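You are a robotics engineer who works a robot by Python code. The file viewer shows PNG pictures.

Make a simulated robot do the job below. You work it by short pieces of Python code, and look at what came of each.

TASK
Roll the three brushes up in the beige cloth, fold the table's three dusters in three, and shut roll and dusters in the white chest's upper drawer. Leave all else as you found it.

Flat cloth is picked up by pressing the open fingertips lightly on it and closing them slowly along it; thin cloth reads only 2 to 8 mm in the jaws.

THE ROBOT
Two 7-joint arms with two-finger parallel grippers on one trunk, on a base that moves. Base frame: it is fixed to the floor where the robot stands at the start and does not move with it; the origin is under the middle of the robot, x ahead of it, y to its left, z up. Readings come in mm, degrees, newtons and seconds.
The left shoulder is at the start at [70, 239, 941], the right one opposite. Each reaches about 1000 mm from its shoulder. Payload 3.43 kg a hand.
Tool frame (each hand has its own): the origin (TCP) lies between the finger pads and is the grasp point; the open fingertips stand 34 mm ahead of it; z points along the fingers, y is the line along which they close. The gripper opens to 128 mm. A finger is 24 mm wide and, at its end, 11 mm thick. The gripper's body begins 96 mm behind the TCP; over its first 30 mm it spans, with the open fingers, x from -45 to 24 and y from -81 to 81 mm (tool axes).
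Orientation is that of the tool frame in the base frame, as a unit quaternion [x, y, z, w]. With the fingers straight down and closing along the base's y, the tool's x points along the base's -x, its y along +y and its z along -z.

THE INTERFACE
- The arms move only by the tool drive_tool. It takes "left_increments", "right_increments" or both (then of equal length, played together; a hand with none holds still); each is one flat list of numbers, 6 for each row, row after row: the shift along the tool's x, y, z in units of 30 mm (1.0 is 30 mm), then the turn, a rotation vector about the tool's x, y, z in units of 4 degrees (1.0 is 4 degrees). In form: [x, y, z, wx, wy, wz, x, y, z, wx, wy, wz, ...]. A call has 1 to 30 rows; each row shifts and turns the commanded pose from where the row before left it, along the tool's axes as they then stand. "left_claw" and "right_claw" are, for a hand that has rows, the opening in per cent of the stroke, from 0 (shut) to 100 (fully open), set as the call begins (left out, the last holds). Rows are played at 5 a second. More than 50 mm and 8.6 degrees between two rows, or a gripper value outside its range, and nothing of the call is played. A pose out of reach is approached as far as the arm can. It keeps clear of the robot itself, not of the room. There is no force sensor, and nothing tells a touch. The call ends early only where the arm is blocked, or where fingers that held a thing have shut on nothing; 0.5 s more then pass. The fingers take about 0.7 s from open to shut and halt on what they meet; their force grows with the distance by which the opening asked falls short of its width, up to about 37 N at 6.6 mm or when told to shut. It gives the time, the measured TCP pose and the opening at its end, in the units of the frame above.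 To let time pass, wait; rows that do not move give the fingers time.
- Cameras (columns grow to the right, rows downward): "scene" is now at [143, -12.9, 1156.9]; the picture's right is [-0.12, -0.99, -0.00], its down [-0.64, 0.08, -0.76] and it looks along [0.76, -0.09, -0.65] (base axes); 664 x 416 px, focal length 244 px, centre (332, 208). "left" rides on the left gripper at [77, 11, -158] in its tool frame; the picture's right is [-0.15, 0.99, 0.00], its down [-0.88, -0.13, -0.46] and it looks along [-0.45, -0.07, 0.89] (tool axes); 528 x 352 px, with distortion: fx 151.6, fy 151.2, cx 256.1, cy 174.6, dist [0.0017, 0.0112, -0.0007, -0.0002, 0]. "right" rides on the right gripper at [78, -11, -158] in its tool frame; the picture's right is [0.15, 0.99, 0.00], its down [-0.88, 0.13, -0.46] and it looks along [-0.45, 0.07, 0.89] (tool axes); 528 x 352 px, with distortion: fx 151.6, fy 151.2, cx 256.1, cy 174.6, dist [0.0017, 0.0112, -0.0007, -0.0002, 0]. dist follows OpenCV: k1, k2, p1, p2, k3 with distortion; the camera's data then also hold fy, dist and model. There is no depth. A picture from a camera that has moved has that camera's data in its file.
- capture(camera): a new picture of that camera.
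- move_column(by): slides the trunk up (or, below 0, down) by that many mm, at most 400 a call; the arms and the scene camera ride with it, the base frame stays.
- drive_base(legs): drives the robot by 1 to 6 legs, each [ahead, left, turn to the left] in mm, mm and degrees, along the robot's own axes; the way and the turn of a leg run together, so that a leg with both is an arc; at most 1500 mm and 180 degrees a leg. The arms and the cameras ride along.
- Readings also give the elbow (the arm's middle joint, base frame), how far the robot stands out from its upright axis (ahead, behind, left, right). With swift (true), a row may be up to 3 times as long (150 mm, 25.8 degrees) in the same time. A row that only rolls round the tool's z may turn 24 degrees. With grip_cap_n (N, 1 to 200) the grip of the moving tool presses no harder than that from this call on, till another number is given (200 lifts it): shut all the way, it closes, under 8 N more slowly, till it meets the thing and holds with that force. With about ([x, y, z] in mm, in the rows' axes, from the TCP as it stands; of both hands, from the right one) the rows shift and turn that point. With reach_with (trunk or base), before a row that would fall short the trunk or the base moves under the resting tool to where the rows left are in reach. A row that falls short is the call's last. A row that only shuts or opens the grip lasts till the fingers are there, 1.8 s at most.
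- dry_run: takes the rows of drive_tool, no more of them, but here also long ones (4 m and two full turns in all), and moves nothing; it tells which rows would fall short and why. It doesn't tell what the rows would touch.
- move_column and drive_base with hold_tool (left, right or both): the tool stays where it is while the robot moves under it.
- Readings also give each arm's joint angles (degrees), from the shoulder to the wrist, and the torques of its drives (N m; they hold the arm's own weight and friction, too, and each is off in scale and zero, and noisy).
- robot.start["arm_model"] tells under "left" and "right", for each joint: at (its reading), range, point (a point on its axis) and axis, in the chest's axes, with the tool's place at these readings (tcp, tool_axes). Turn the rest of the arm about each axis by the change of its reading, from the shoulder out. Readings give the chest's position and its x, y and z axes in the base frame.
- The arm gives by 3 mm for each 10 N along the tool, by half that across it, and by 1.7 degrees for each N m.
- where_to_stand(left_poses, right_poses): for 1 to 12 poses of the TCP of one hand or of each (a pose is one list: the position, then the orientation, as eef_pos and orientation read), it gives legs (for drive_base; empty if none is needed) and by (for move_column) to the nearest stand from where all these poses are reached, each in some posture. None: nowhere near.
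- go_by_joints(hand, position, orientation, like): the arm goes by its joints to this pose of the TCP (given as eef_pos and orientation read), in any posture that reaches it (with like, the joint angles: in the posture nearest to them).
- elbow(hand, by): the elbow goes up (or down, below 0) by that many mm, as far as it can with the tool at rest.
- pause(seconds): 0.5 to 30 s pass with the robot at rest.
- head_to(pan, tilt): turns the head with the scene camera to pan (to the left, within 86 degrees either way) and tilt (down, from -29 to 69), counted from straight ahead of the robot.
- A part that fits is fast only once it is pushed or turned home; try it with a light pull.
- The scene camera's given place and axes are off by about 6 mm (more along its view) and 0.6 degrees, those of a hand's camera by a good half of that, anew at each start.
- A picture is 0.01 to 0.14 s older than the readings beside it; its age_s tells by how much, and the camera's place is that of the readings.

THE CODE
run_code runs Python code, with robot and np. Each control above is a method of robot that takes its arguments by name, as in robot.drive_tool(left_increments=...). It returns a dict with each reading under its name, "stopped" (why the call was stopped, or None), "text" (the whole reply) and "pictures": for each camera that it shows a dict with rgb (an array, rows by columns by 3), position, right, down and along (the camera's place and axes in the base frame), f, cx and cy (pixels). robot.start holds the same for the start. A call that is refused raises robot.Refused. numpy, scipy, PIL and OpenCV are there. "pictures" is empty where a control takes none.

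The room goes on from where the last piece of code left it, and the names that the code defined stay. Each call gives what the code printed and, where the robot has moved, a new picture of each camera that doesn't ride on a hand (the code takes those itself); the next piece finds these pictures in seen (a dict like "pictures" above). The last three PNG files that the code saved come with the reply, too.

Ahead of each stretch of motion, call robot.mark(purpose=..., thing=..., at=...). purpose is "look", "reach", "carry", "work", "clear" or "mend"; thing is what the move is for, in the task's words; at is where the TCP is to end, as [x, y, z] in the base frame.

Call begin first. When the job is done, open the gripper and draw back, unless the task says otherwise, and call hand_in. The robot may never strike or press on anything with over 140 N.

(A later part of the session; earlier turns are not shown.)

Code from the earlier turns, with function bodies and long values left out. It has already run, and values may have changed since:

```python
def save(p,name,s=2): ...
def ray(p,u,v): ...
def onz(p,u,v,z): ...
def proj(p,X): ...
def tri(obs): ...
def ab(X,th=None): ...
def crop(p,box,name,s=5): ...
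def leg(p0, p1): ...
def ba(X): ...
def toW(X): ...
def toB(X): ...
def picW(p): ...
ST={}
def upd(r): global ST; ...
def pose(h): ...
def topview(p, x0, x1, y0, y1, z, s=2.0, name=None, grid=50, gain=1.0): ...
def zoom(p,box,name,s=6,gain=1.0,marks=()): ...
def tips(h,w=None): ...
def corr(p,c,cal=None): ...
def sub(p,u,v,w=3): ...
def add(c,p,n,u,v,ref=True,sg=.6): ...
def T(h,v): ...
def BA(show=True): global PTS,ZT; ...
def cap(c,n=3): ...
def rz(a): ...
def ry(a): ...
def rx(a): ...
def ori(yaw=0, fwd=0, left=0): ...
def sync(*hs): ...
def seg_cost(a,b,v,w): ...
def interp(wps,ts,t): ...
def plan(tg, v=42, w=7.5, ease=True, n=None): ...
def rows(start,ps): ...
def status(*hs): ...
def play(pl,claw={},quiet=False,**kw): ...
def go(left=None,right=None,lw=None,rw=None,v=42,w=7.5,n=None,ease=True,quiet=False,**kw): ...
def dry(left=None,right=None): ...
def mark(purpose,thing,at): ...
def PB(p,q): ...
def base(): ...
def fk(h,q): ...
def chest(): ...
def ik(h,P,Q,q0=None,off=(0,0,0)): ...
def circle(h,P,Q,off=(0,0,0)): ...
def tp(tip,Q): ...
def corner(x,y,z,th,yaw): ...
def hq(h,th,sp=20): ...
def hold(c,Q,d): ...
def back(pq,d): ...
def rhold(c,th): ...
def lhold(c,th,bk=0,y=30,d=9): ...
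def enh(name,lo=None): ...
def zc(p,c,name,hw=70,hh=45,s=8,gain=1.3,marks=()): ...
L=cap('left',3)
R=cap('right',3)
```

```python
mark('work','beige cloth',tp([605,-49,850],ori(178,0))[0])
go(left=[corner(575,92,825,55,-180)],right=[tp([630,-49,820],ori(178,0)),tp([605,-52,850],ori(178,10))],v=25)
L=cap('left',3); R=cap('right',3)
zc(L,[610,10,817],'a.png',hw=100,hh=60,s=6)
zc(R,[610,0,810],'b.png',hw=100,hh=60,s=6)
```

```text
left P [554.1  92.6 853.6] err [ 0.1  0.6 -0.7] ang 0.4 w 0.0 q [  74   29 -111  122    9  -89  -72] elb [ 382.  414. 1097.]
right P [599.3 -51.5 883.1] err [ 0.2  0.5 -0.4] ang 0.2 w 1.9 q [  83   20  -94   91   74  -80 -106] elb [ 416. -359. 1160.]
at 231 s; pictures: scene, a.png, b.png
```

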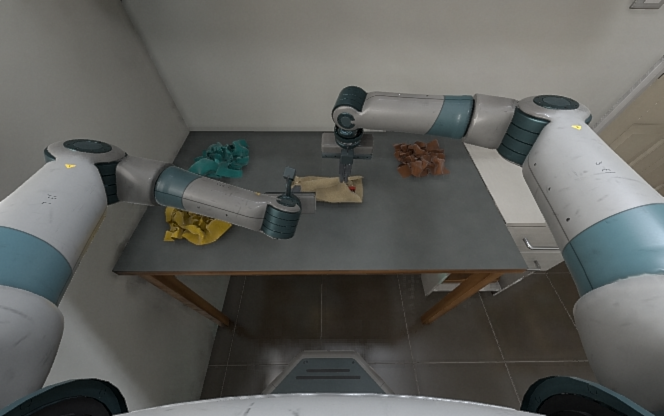

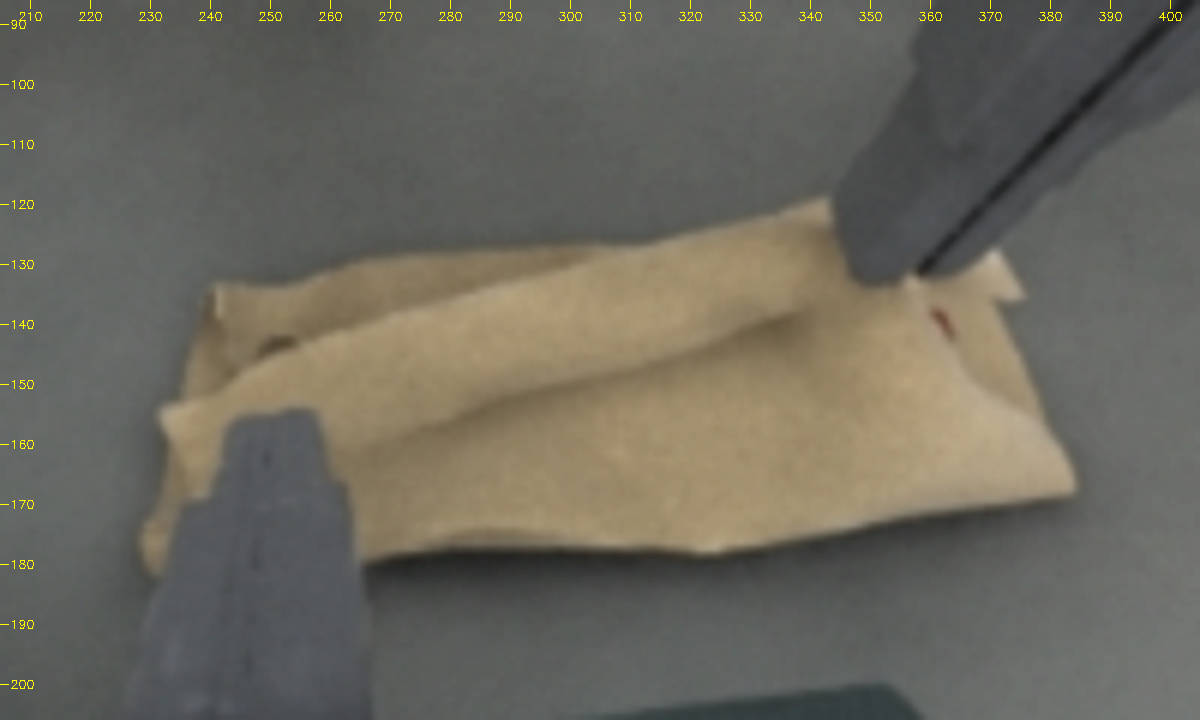

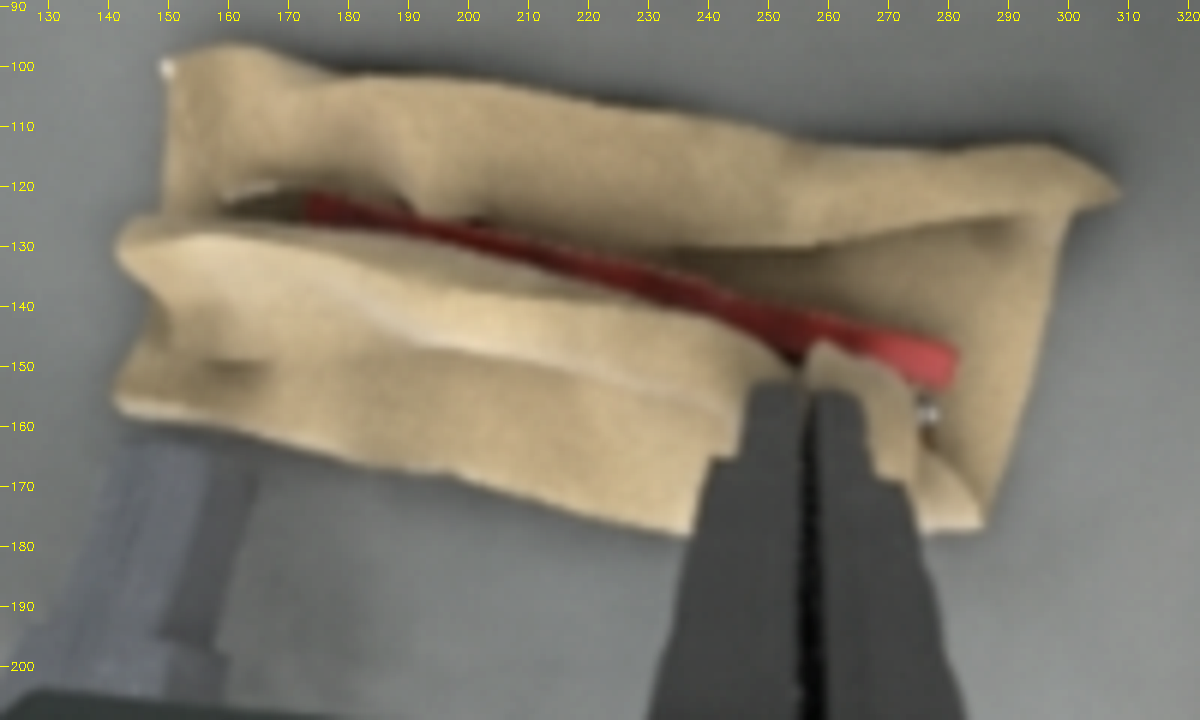

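```python
mark('reach','beige cloth',[650,20,860])
go(left=[tp([600,118,850],ori(-180,28)),tp([648,105,850],ori(-180,0)),tp([652,20,832],ori(-180,0))],
   right=[tp([568,-52,846],ori(178,24)),tp([540,-52,830],ori(178,36)),tp([533,-52,822],ori(178,38))],lw=50,v=36)
L=cap('left',3); R=cap('right',3)
zc(L,[620,10,797],'a.png',hw=110,hh=65,s=6)
zc(R,[610,0,800],'b.png',hw=100,hh=60,s=6)
```

```text
left P [652.3  19.9 865.8] err [ 0.3 -0.1 -0.2] ang 0.0 w 50.4 q [  85   10  -98   64   89  -79 -124] elb [ 434.  276. 1168.]
right P [512.5 -52.1 849. ] err [ 0.4 -0.1  0.2] ang 0.2 w 1.9 q [  77   23 -106  121   32  -89  -72] elb [ 400. -378. 1114.]
at 234 s; pictures: scene, a.png, b.png
```

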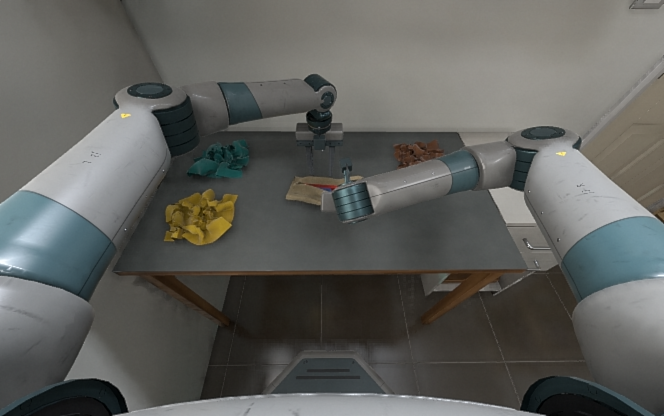

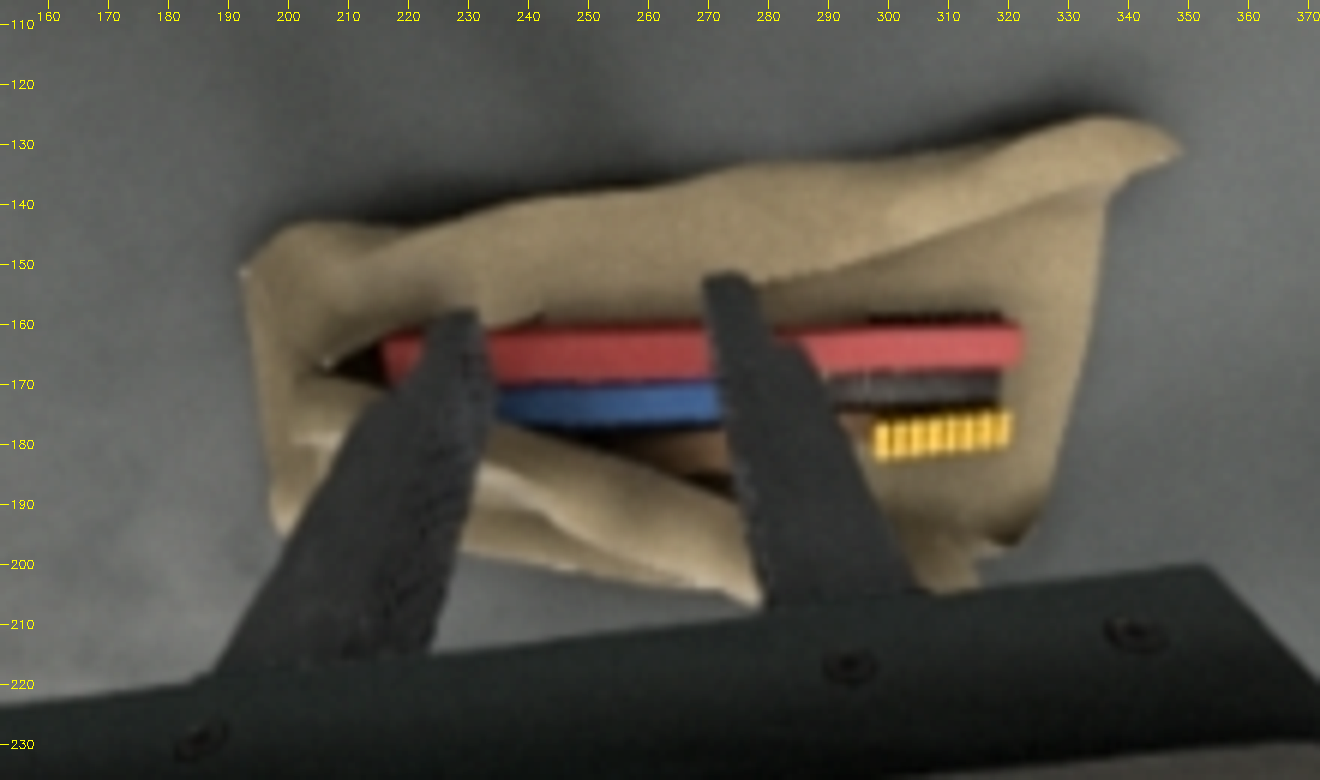

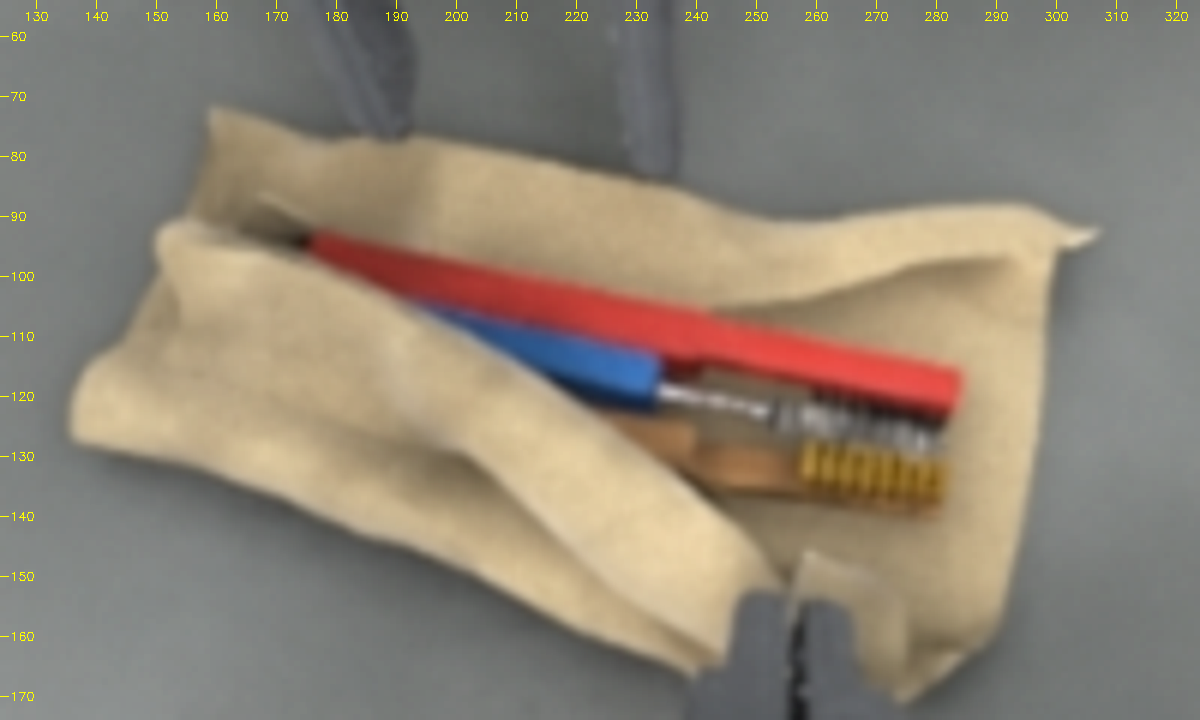

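```python
for nm,l,r in [('hem left corner',(206,166),(167,86.5)),('hem right corner',(349,131),(307,93)),('far left fold',(192.5,151),(159,72)),('red head top near',(322,167),(282.5,120)),('red head top far',(322,160),(284,115.5)),('red end',(216,162),(176,92.5)),('wood bristle end',(320,180),(281,136))]:
    print(nm,tri([(L,*l),(R,*r)]))
topview(L,560,720,-150,150,790,s=4,name='a.png',gain=1.4);topview(R,560,720,-150,150,790,s=4,name='b.png',gain=1.1);None
```

```text
hem left corner (array([645.7,  95.9, 800. ]), [array([ 2. , -0.9]), array([-2.7, -0.7])])
hem right corner (array([ 666.8, -128. ,  796.8]), [array([ 1.3, -0.2]), array([-1. ,  0.3])])
far left fold (array([671.9, 112.7, 796.2]), [array([ 1.1, -0.5]), array([-1.4, -0.4])])
red head top near (array([613.1, -90.1, 797.1]), [array([ 0.4, -0.1]), array([-0.4,  0.1])])
red head top far (array([623.8, -92.2, 792.7]), [array([ 1. , -0.1]), array([-0.9,  0.2])])
red end (array([645.2,  84.5, 788.7]), [array([ 0.5, -0.2]), array([-0.6, -0.1])])
wood bristle end (array([586.8, -89.2, 794.6]), [array([ 0.6, -0.1]), array([-0.6,  0.1])])
at 234 s; pictures: a.png, b.png
```

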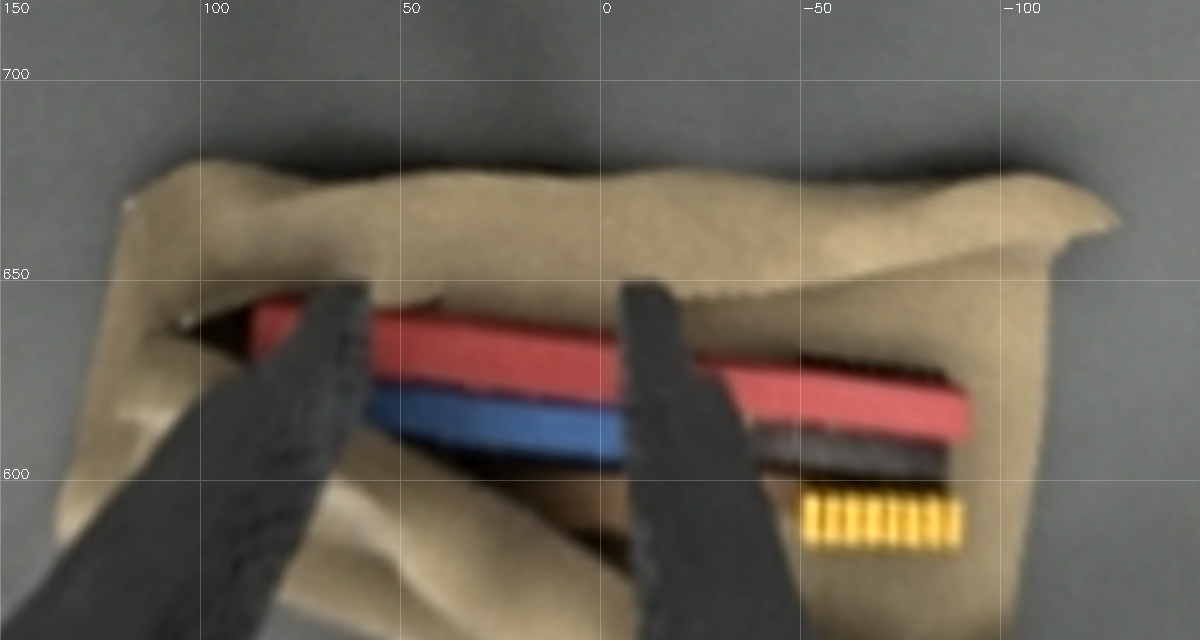

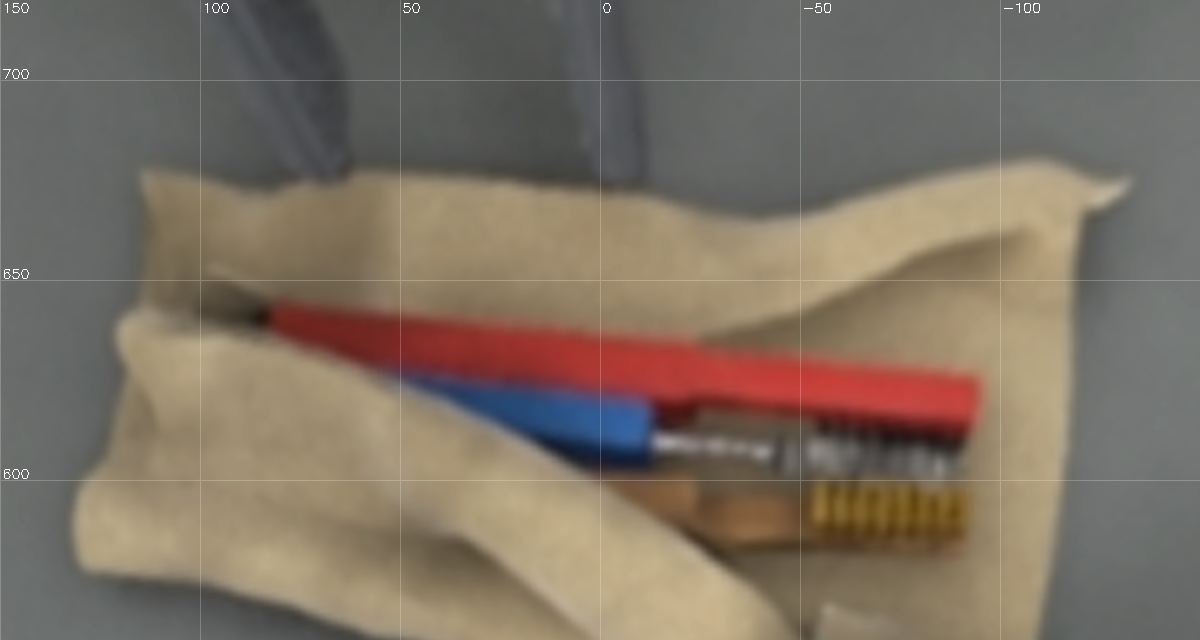

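```python
Q=ori(-90,0,0)
dry(left=[tp([666,-80,830],Q),tp([666,-80,787],Q),tp([598,-84,803],ori(-90,10,0))])
print(Q.apply([1,0,0]))
```

```text
every row is in reach
[-0.  1.  0.]
at 234 s; pictures: scene
```

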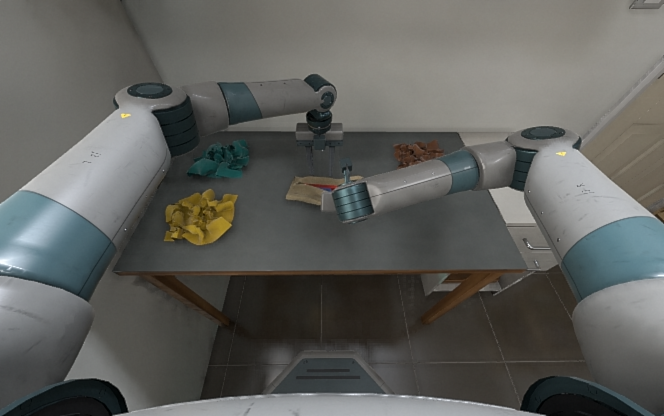

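```python
Q=ori(-90,0,0)
mark('reach','beige cloth',tp([666,-82,787],Q)[0])
go(left=[tp([666,-80,822],Q),tp([666,-82,787],Q)],lw=42,v=36,w=8.4)
L=cap('left',3); R=cap('right',3)
zc(L,[640,-60,797],'a.png',hw=80,hh=55,s=6)
zc(R,[630,-40,800],'b.png',hw=90,hh=55,s=6)
```

```text
left P [667.  -82.9 820.8] err [ 1.  -0.9 -0.2] ang 0.1 w 42.4 q [ 80  -8 -98  39  88 -78 -42] elb [ 419.  142. 1132.]
at 237 s; pictures: scene, a.png, b.png
```

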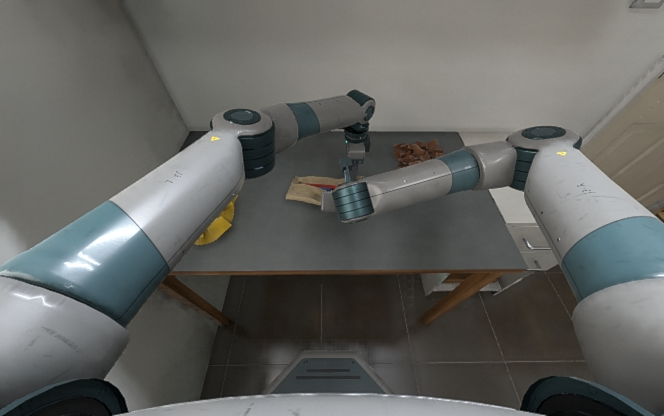

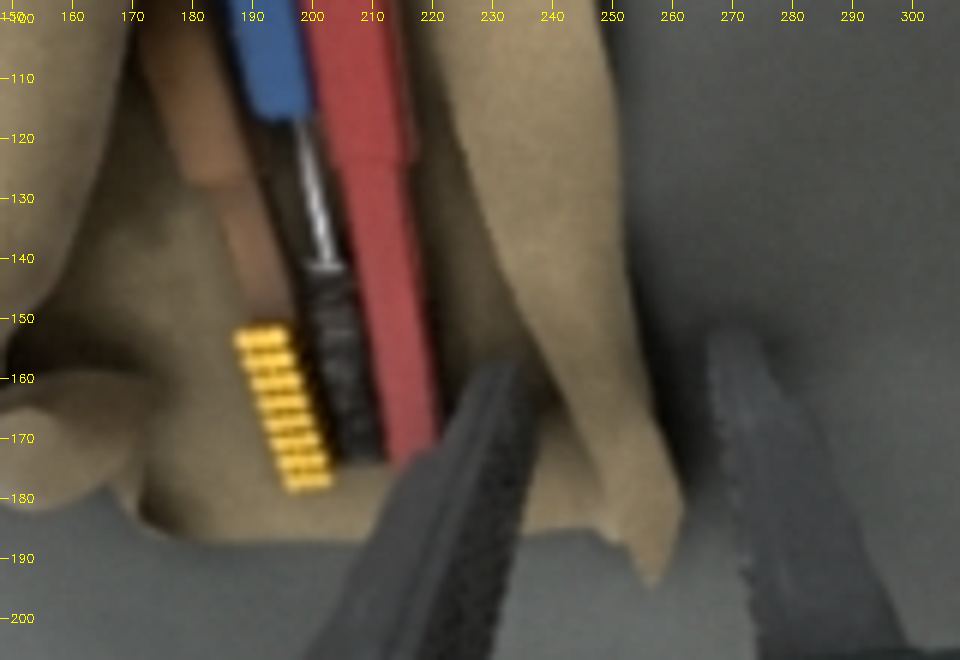

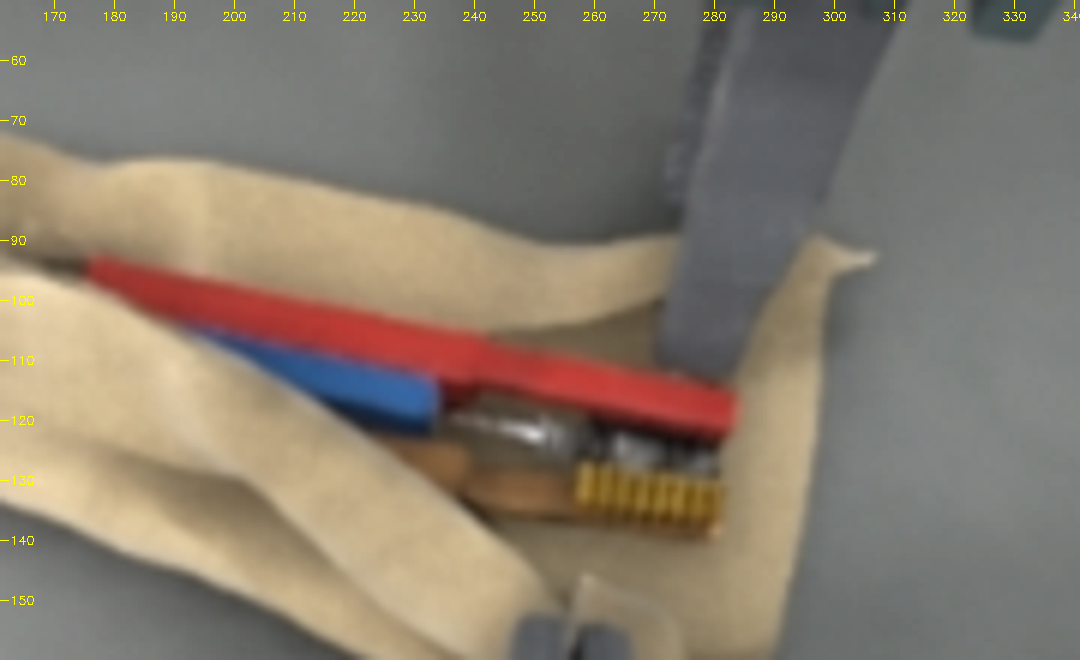

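```python
mark('work','beige cloth',tp([622,-86,824],Q)[0])
go(left=[tp([664,-82,788],Q)],lw=0,n=3,grip_cap_n=25)
if ST['left_grip_width']>1:
    go(left=[tp([655,-84,810],Q),tp([638,-86,824],Q),tp([620,-87,824],Q)],v=20)
L=cap('left',3); R=cap('right',3)
zc(L,[630,-20,797],'a.png',hw=80,hh=75,s=6)
zc(R,[630,0,800],'b.png',hw=100,hh=60,s=6)
```

```text
left P [663.7 -81.8 822.2] err [-0.3  0.2  0.2] ang 0.2 w 1.9 q [ 80  -7 -98  41  88 -78 -40] elb [ 420.  148. 1133.]
left P [618.9 -85.9 858.3] err [-1.1  1.1  0.3] ang 0.1 w 1.9 q [ 84  -1 -99  60  88 -79 -28] elb [ 432.  193. 1160.]
at 242 s; pictures: scene, a.png, b.png
```

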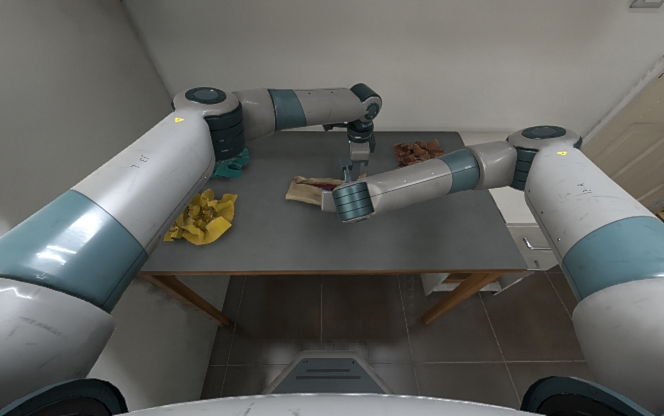

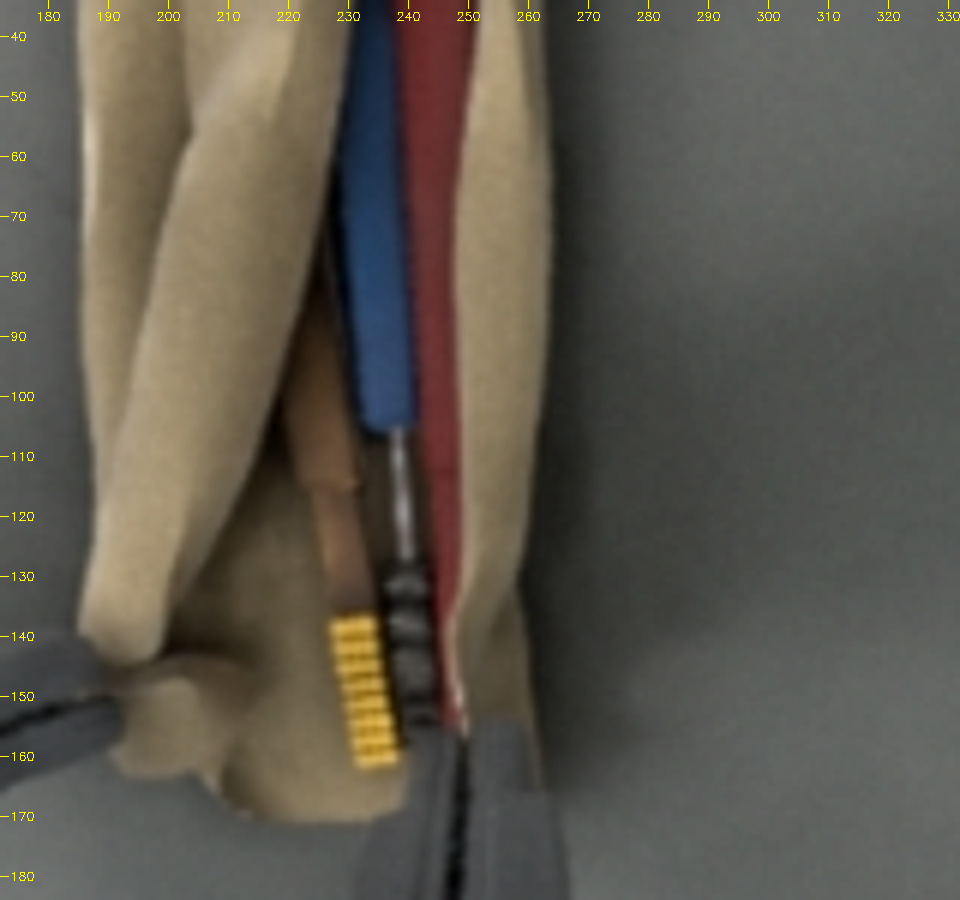

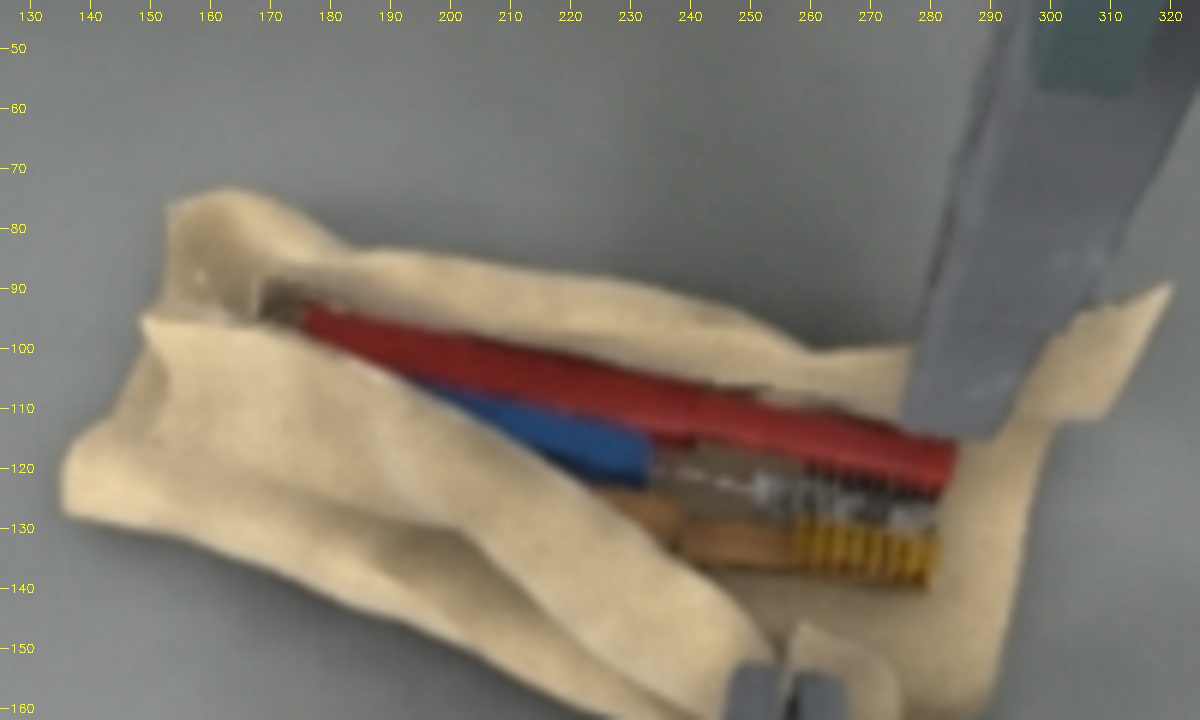

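```python
mark('work','beige cloth',tp([596,-88,805],Q)[0])
go(left=[tp([604,-88,818],Q),tp([594,-88,805],Q)],v=14)
L=cap('left',3); R=cap('right',3)
zc(L,[620,-20,797],'a.png',hw=80,hh=75,s=6)
zc(R,[620,0,800],'b.png',hw=100,hh=60,s=6)
```

```text
left P [593.3 -87.4 838.6] err [-0.7  0.6 -0.4] ang 0.2 w 1.9 q [  82    0 -100   66   86  -78  -23] elb [ 432.  205. 1149.]
at 243 s; pictures: scene, a.png, b.png
```

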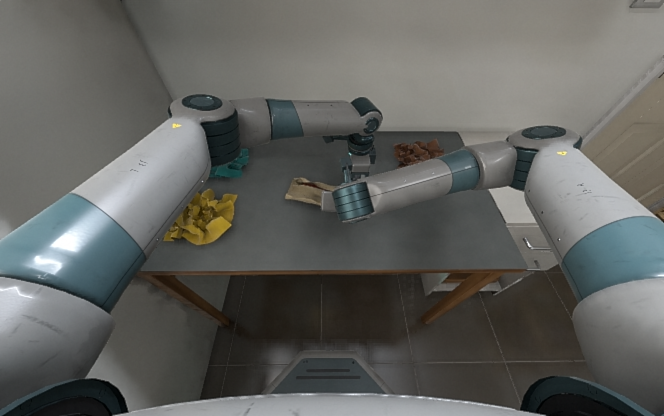

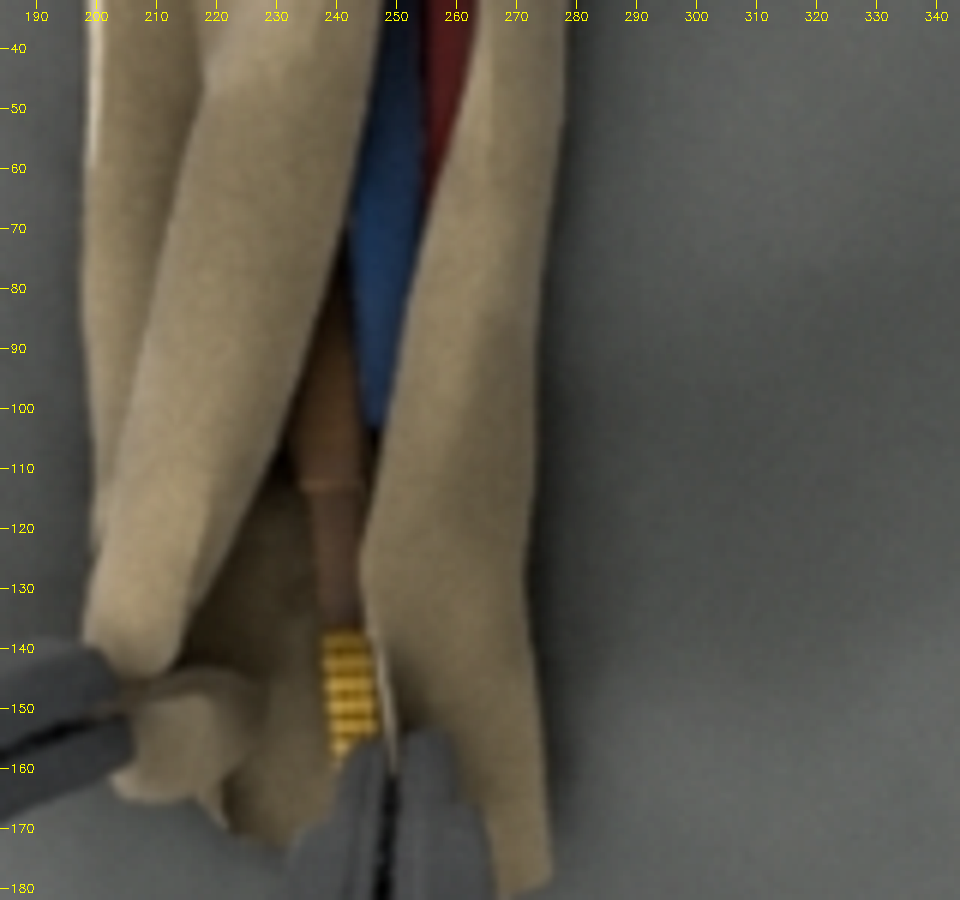

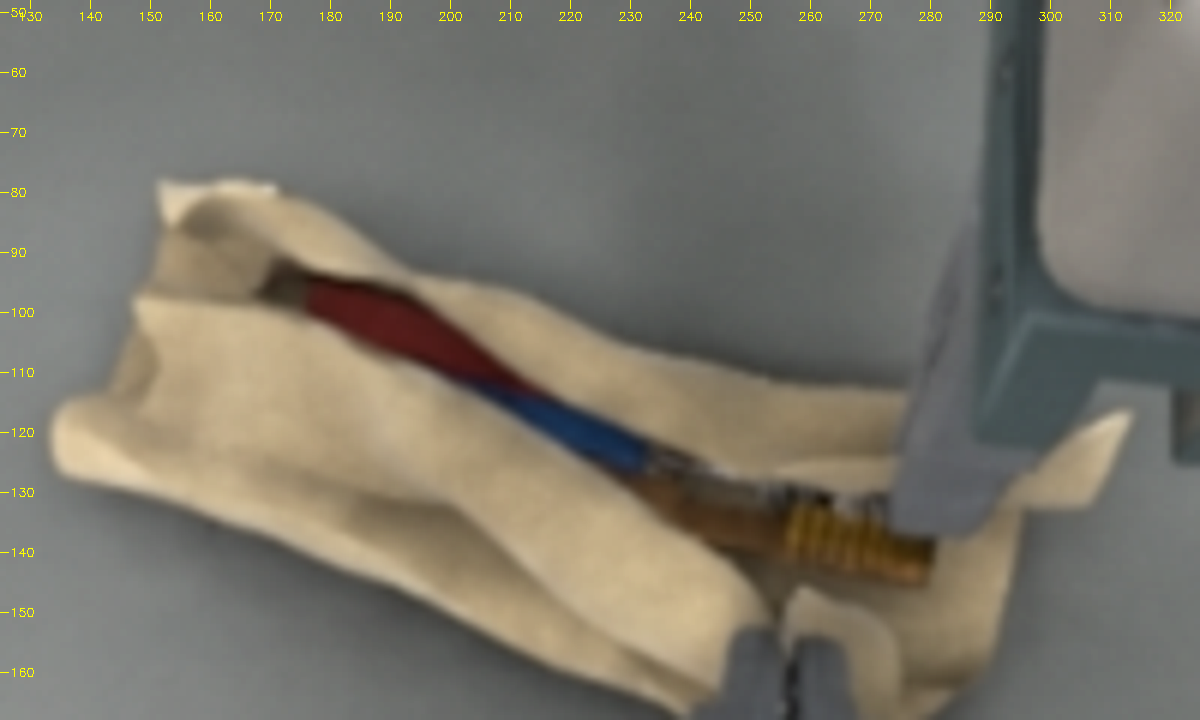

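```python
mark('clear','beige cloth',tp([590,-88,845],Q)[0])
go(lw=14,n=1,quiet=True)
go(left=[tp([584,-88,811],Q),tp([582,-88,826],Q),tp([596,-70,850],Q)],v=22,quiet=True)
mark('reach','beige cloth',tp([650,90,845],Q)[0])
go(left=[tp([650,90,845],Q)],lw=46)
L=cap('left',3); R=cap('right',3)
zc(L,[620,30,797],'a.png',hw=70,hh=70,s=7)
zc(R,[620,0,800],'b.png',hw=100,hh=60,s=6)
```

```text
left P [649.6  90.6 878.1] err [-0.4  0.6 -0.9] ang 0.2 w 46.0 q [ 86  18 -98  72  89 -80 -36] elb [ 424.  341. 1177.]
at 248 s; pictures: scene, a.png, b.png
```

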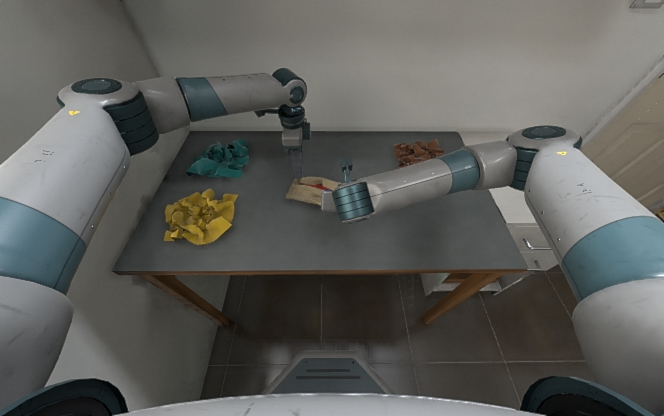

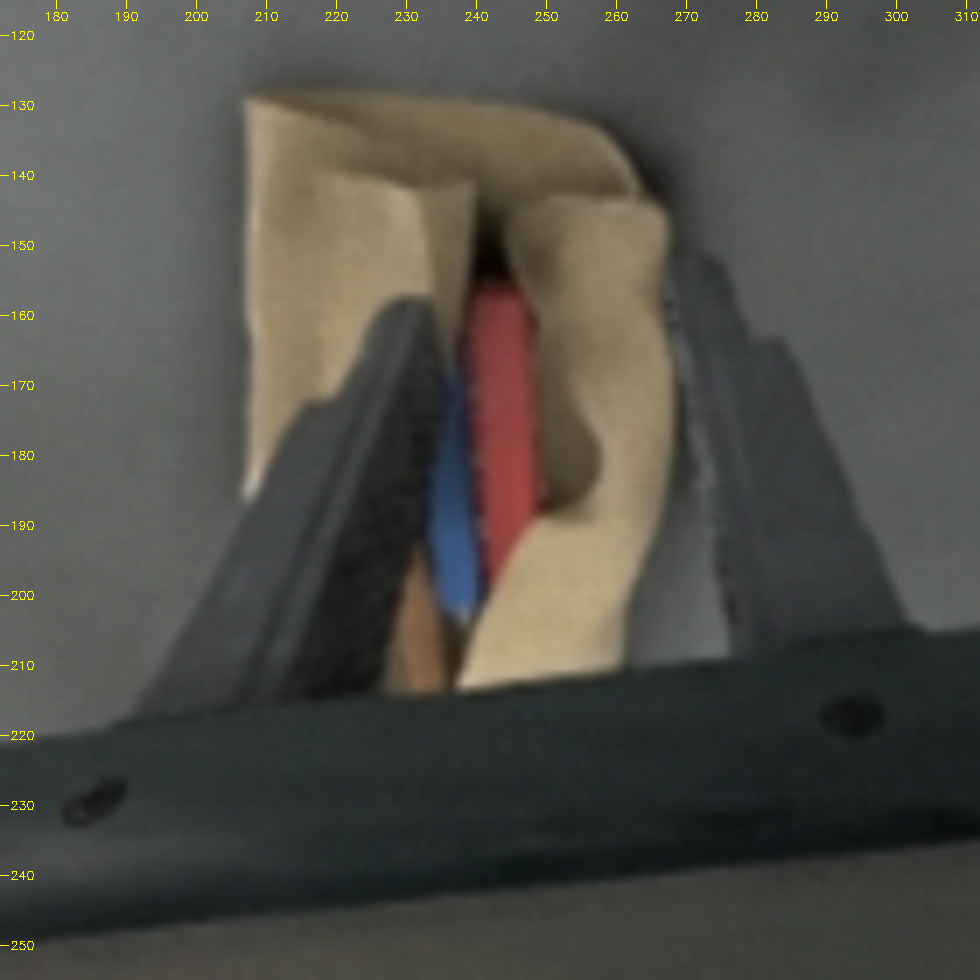

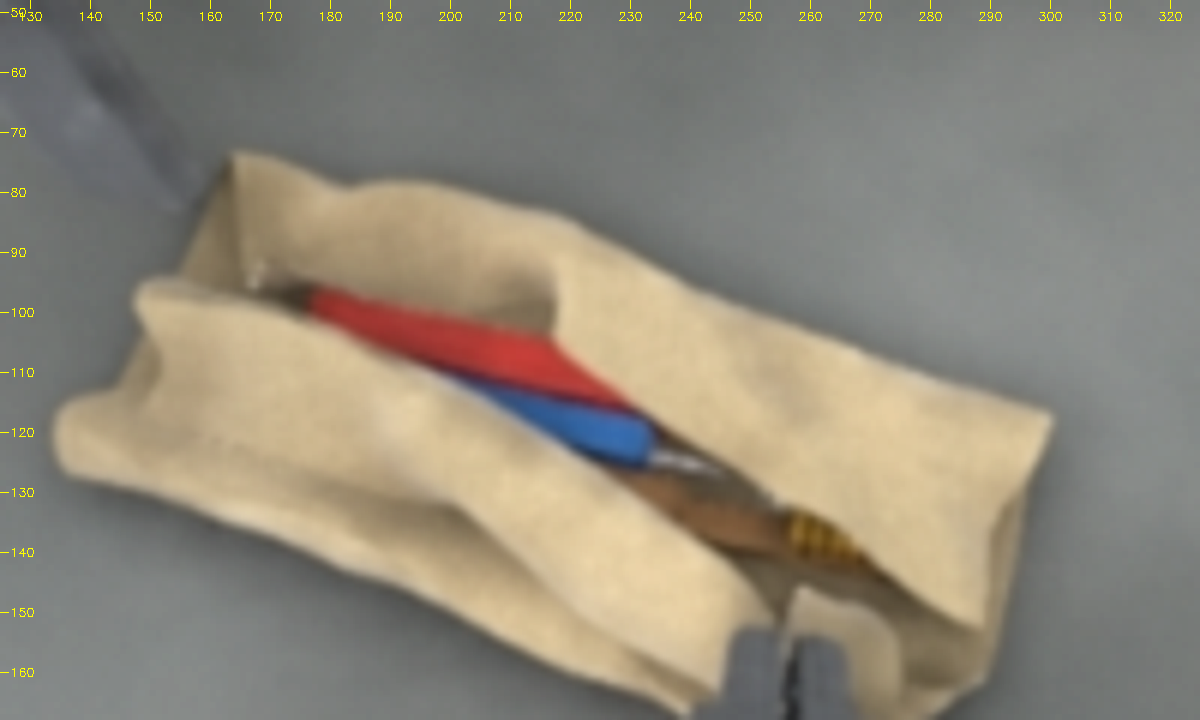

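```python
for nm,l,r in [('corner',(245,146),(166,95)),('hem side top',(250,143),(165,88)),('fold top',(266,144),(163.5,73.5)),('kink',(249,189),(217,105)),('near ridge tip',(239.5,141),(152,95)),('near ridge tip2',(231,142),(147.5,98)),('near fold left',(207,129),(134,122))]:
    print(nm,tri([(L,*l),(R,*r)]))
topview(L,560,720,-20,170,795,s=5,name='a.png',gain=1.3);topview(R,520,720,-150,170,795,s=3.5,name='b.png',gain=1.0);None
```

```text
corner (array([638.4,  99.3, 787.4]), [array([0.6, 0.4]), array([-0.6,  0.5])])
hem side top (array([648.6, 102.8, 788.8]), [array([1.1, 0.8]), array([-1.1,  0.9])])
fold top (array([671.7, 102.3, 796.3]), [array([-1. , -0.7]), array([ 0.9, -0.9])])
kink (array([630.1,  15.8, 791.1]), [array([0., 0.]), array([-0.,  0.])])
near ridge tip (array([630.7, 112.7, 796.3]), [array([-0.4, -0.3]), array([ 0.4, -0.3])])
near ridge tip2 (array([619.2, 113.8, 803.1]), [array([0.3, 0.2]), array([-0.3,  0.2])])
near fold left (array([584.4, 136. , 789.8]), [array([1.3, 0.7]), array([-1.4,  0.7])])
at 248 s; pictures: a.png, b.png
```

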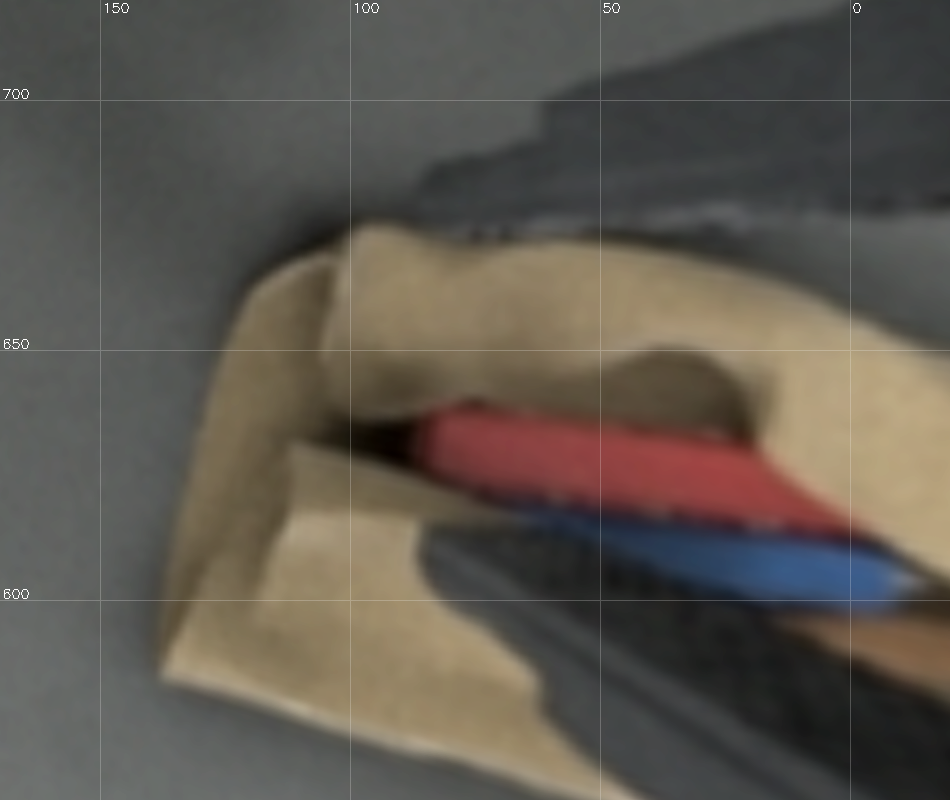

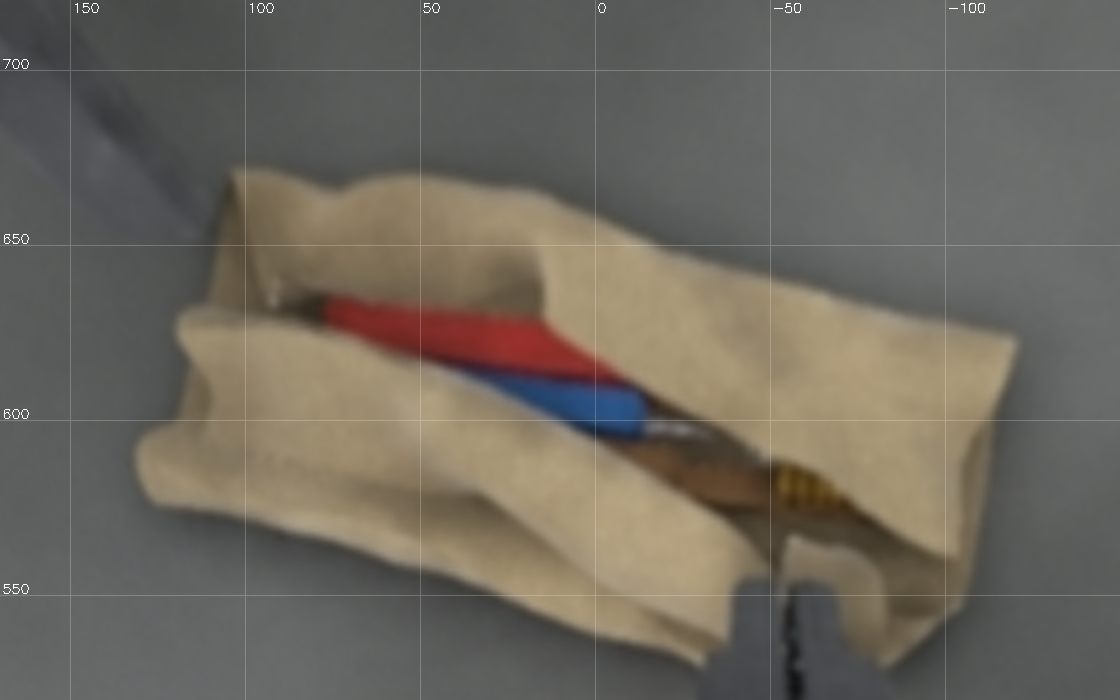

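```python
Q=ori(-90,0,0)
mark('reach','beige cloth',tp([613,111,792],Q)[0])
go(left=[tp([614,111,815],Q),tp([613,111,792],Q)],lw=38,v=30)
L=cap('left',3); R=cap('right',3)
zc(L,[615,95,797],'a.png',hw=70,hh=50,s=8)
zc(R,[615,90,800],'b.png',hw=60,hh=45,s=9)
```

```text
left P [613.6 111.3 825.6] err [ 0.6  0.3 -0.4] ang 0.2 w 37.0 q [  82   23 -101   80   85  -75  -31] elb [ 412.  373. 1152.]
at 250 s; pictures: scene, a.png, b.png
```

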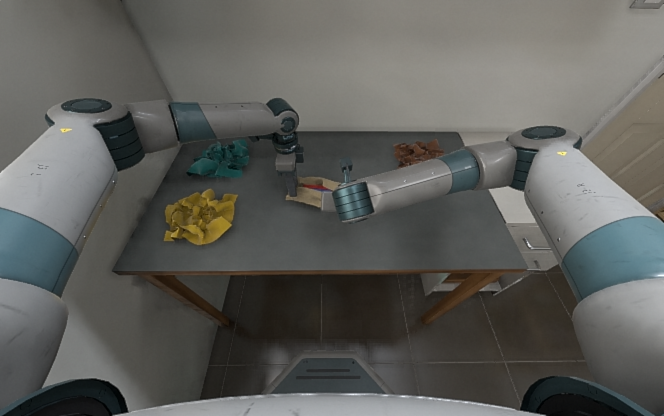

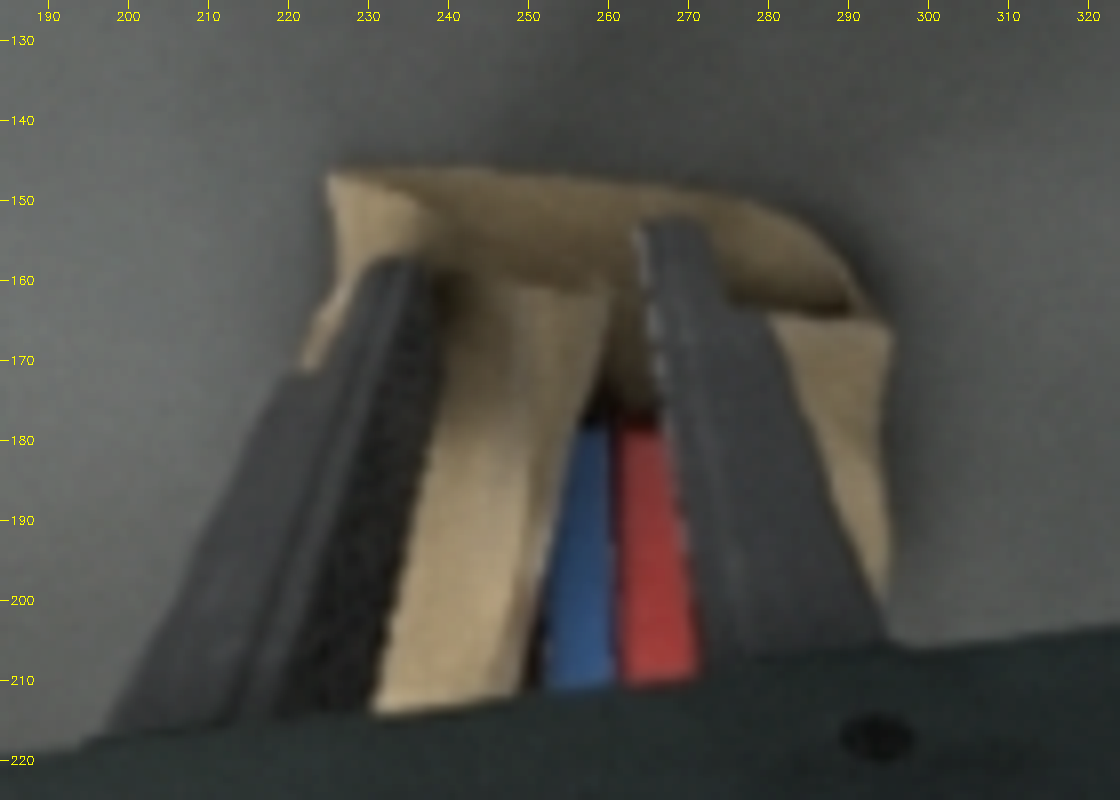

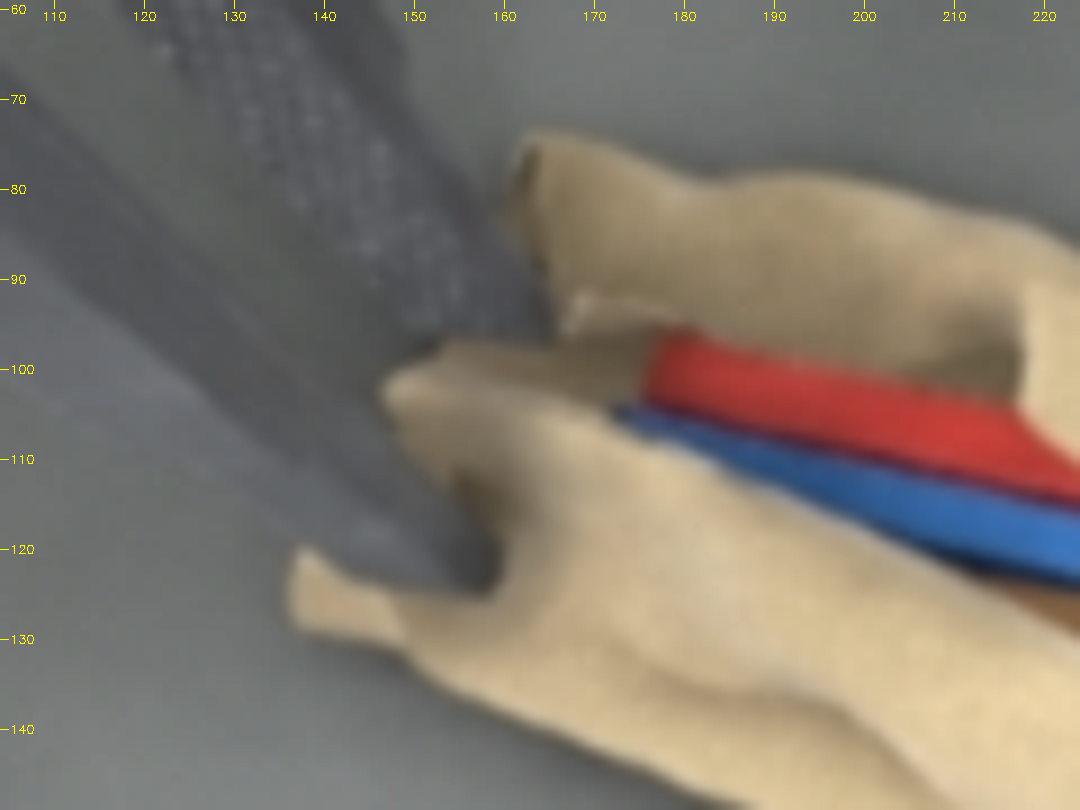

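```python
mark('work','beige cloth',tp([545,112,822],Q)[0])
go(left=[tp([612,106,791],Q)],lw=0,n=3,grip_cap_n=25)
if ST['left_grip_width']>1:
    go(left=[tp([604,108,815],Q),tp([578,112,826],Q),tp([552,114,818],ori(-90,12,0))],v=22)
L=cap('left',3); R=cap('right',3)
zc(L,[570,60,797],'a.png',hw=90,hh=65,s=6)
zc(R,[590,20,800],'b.png',hw=110,hh=70,s=6)
```

```text
left P [612.5 105.8 825.4] err [ 0.5 -0.2  0.4] ang 0.2 w 3.3 q [  82   22 -100   80   85  -75  -31] elb [ 413.  368. 1151.]
left P [545.8 114.  850.9] err [ 0.8 -0.  -0.4] ang 0.3 w 2.2 q [  85   30 -104  106   69  -74   -9] elb [ 392.  425. 1171.]
at 253 s; pictures: scene, a.png, b.png
```

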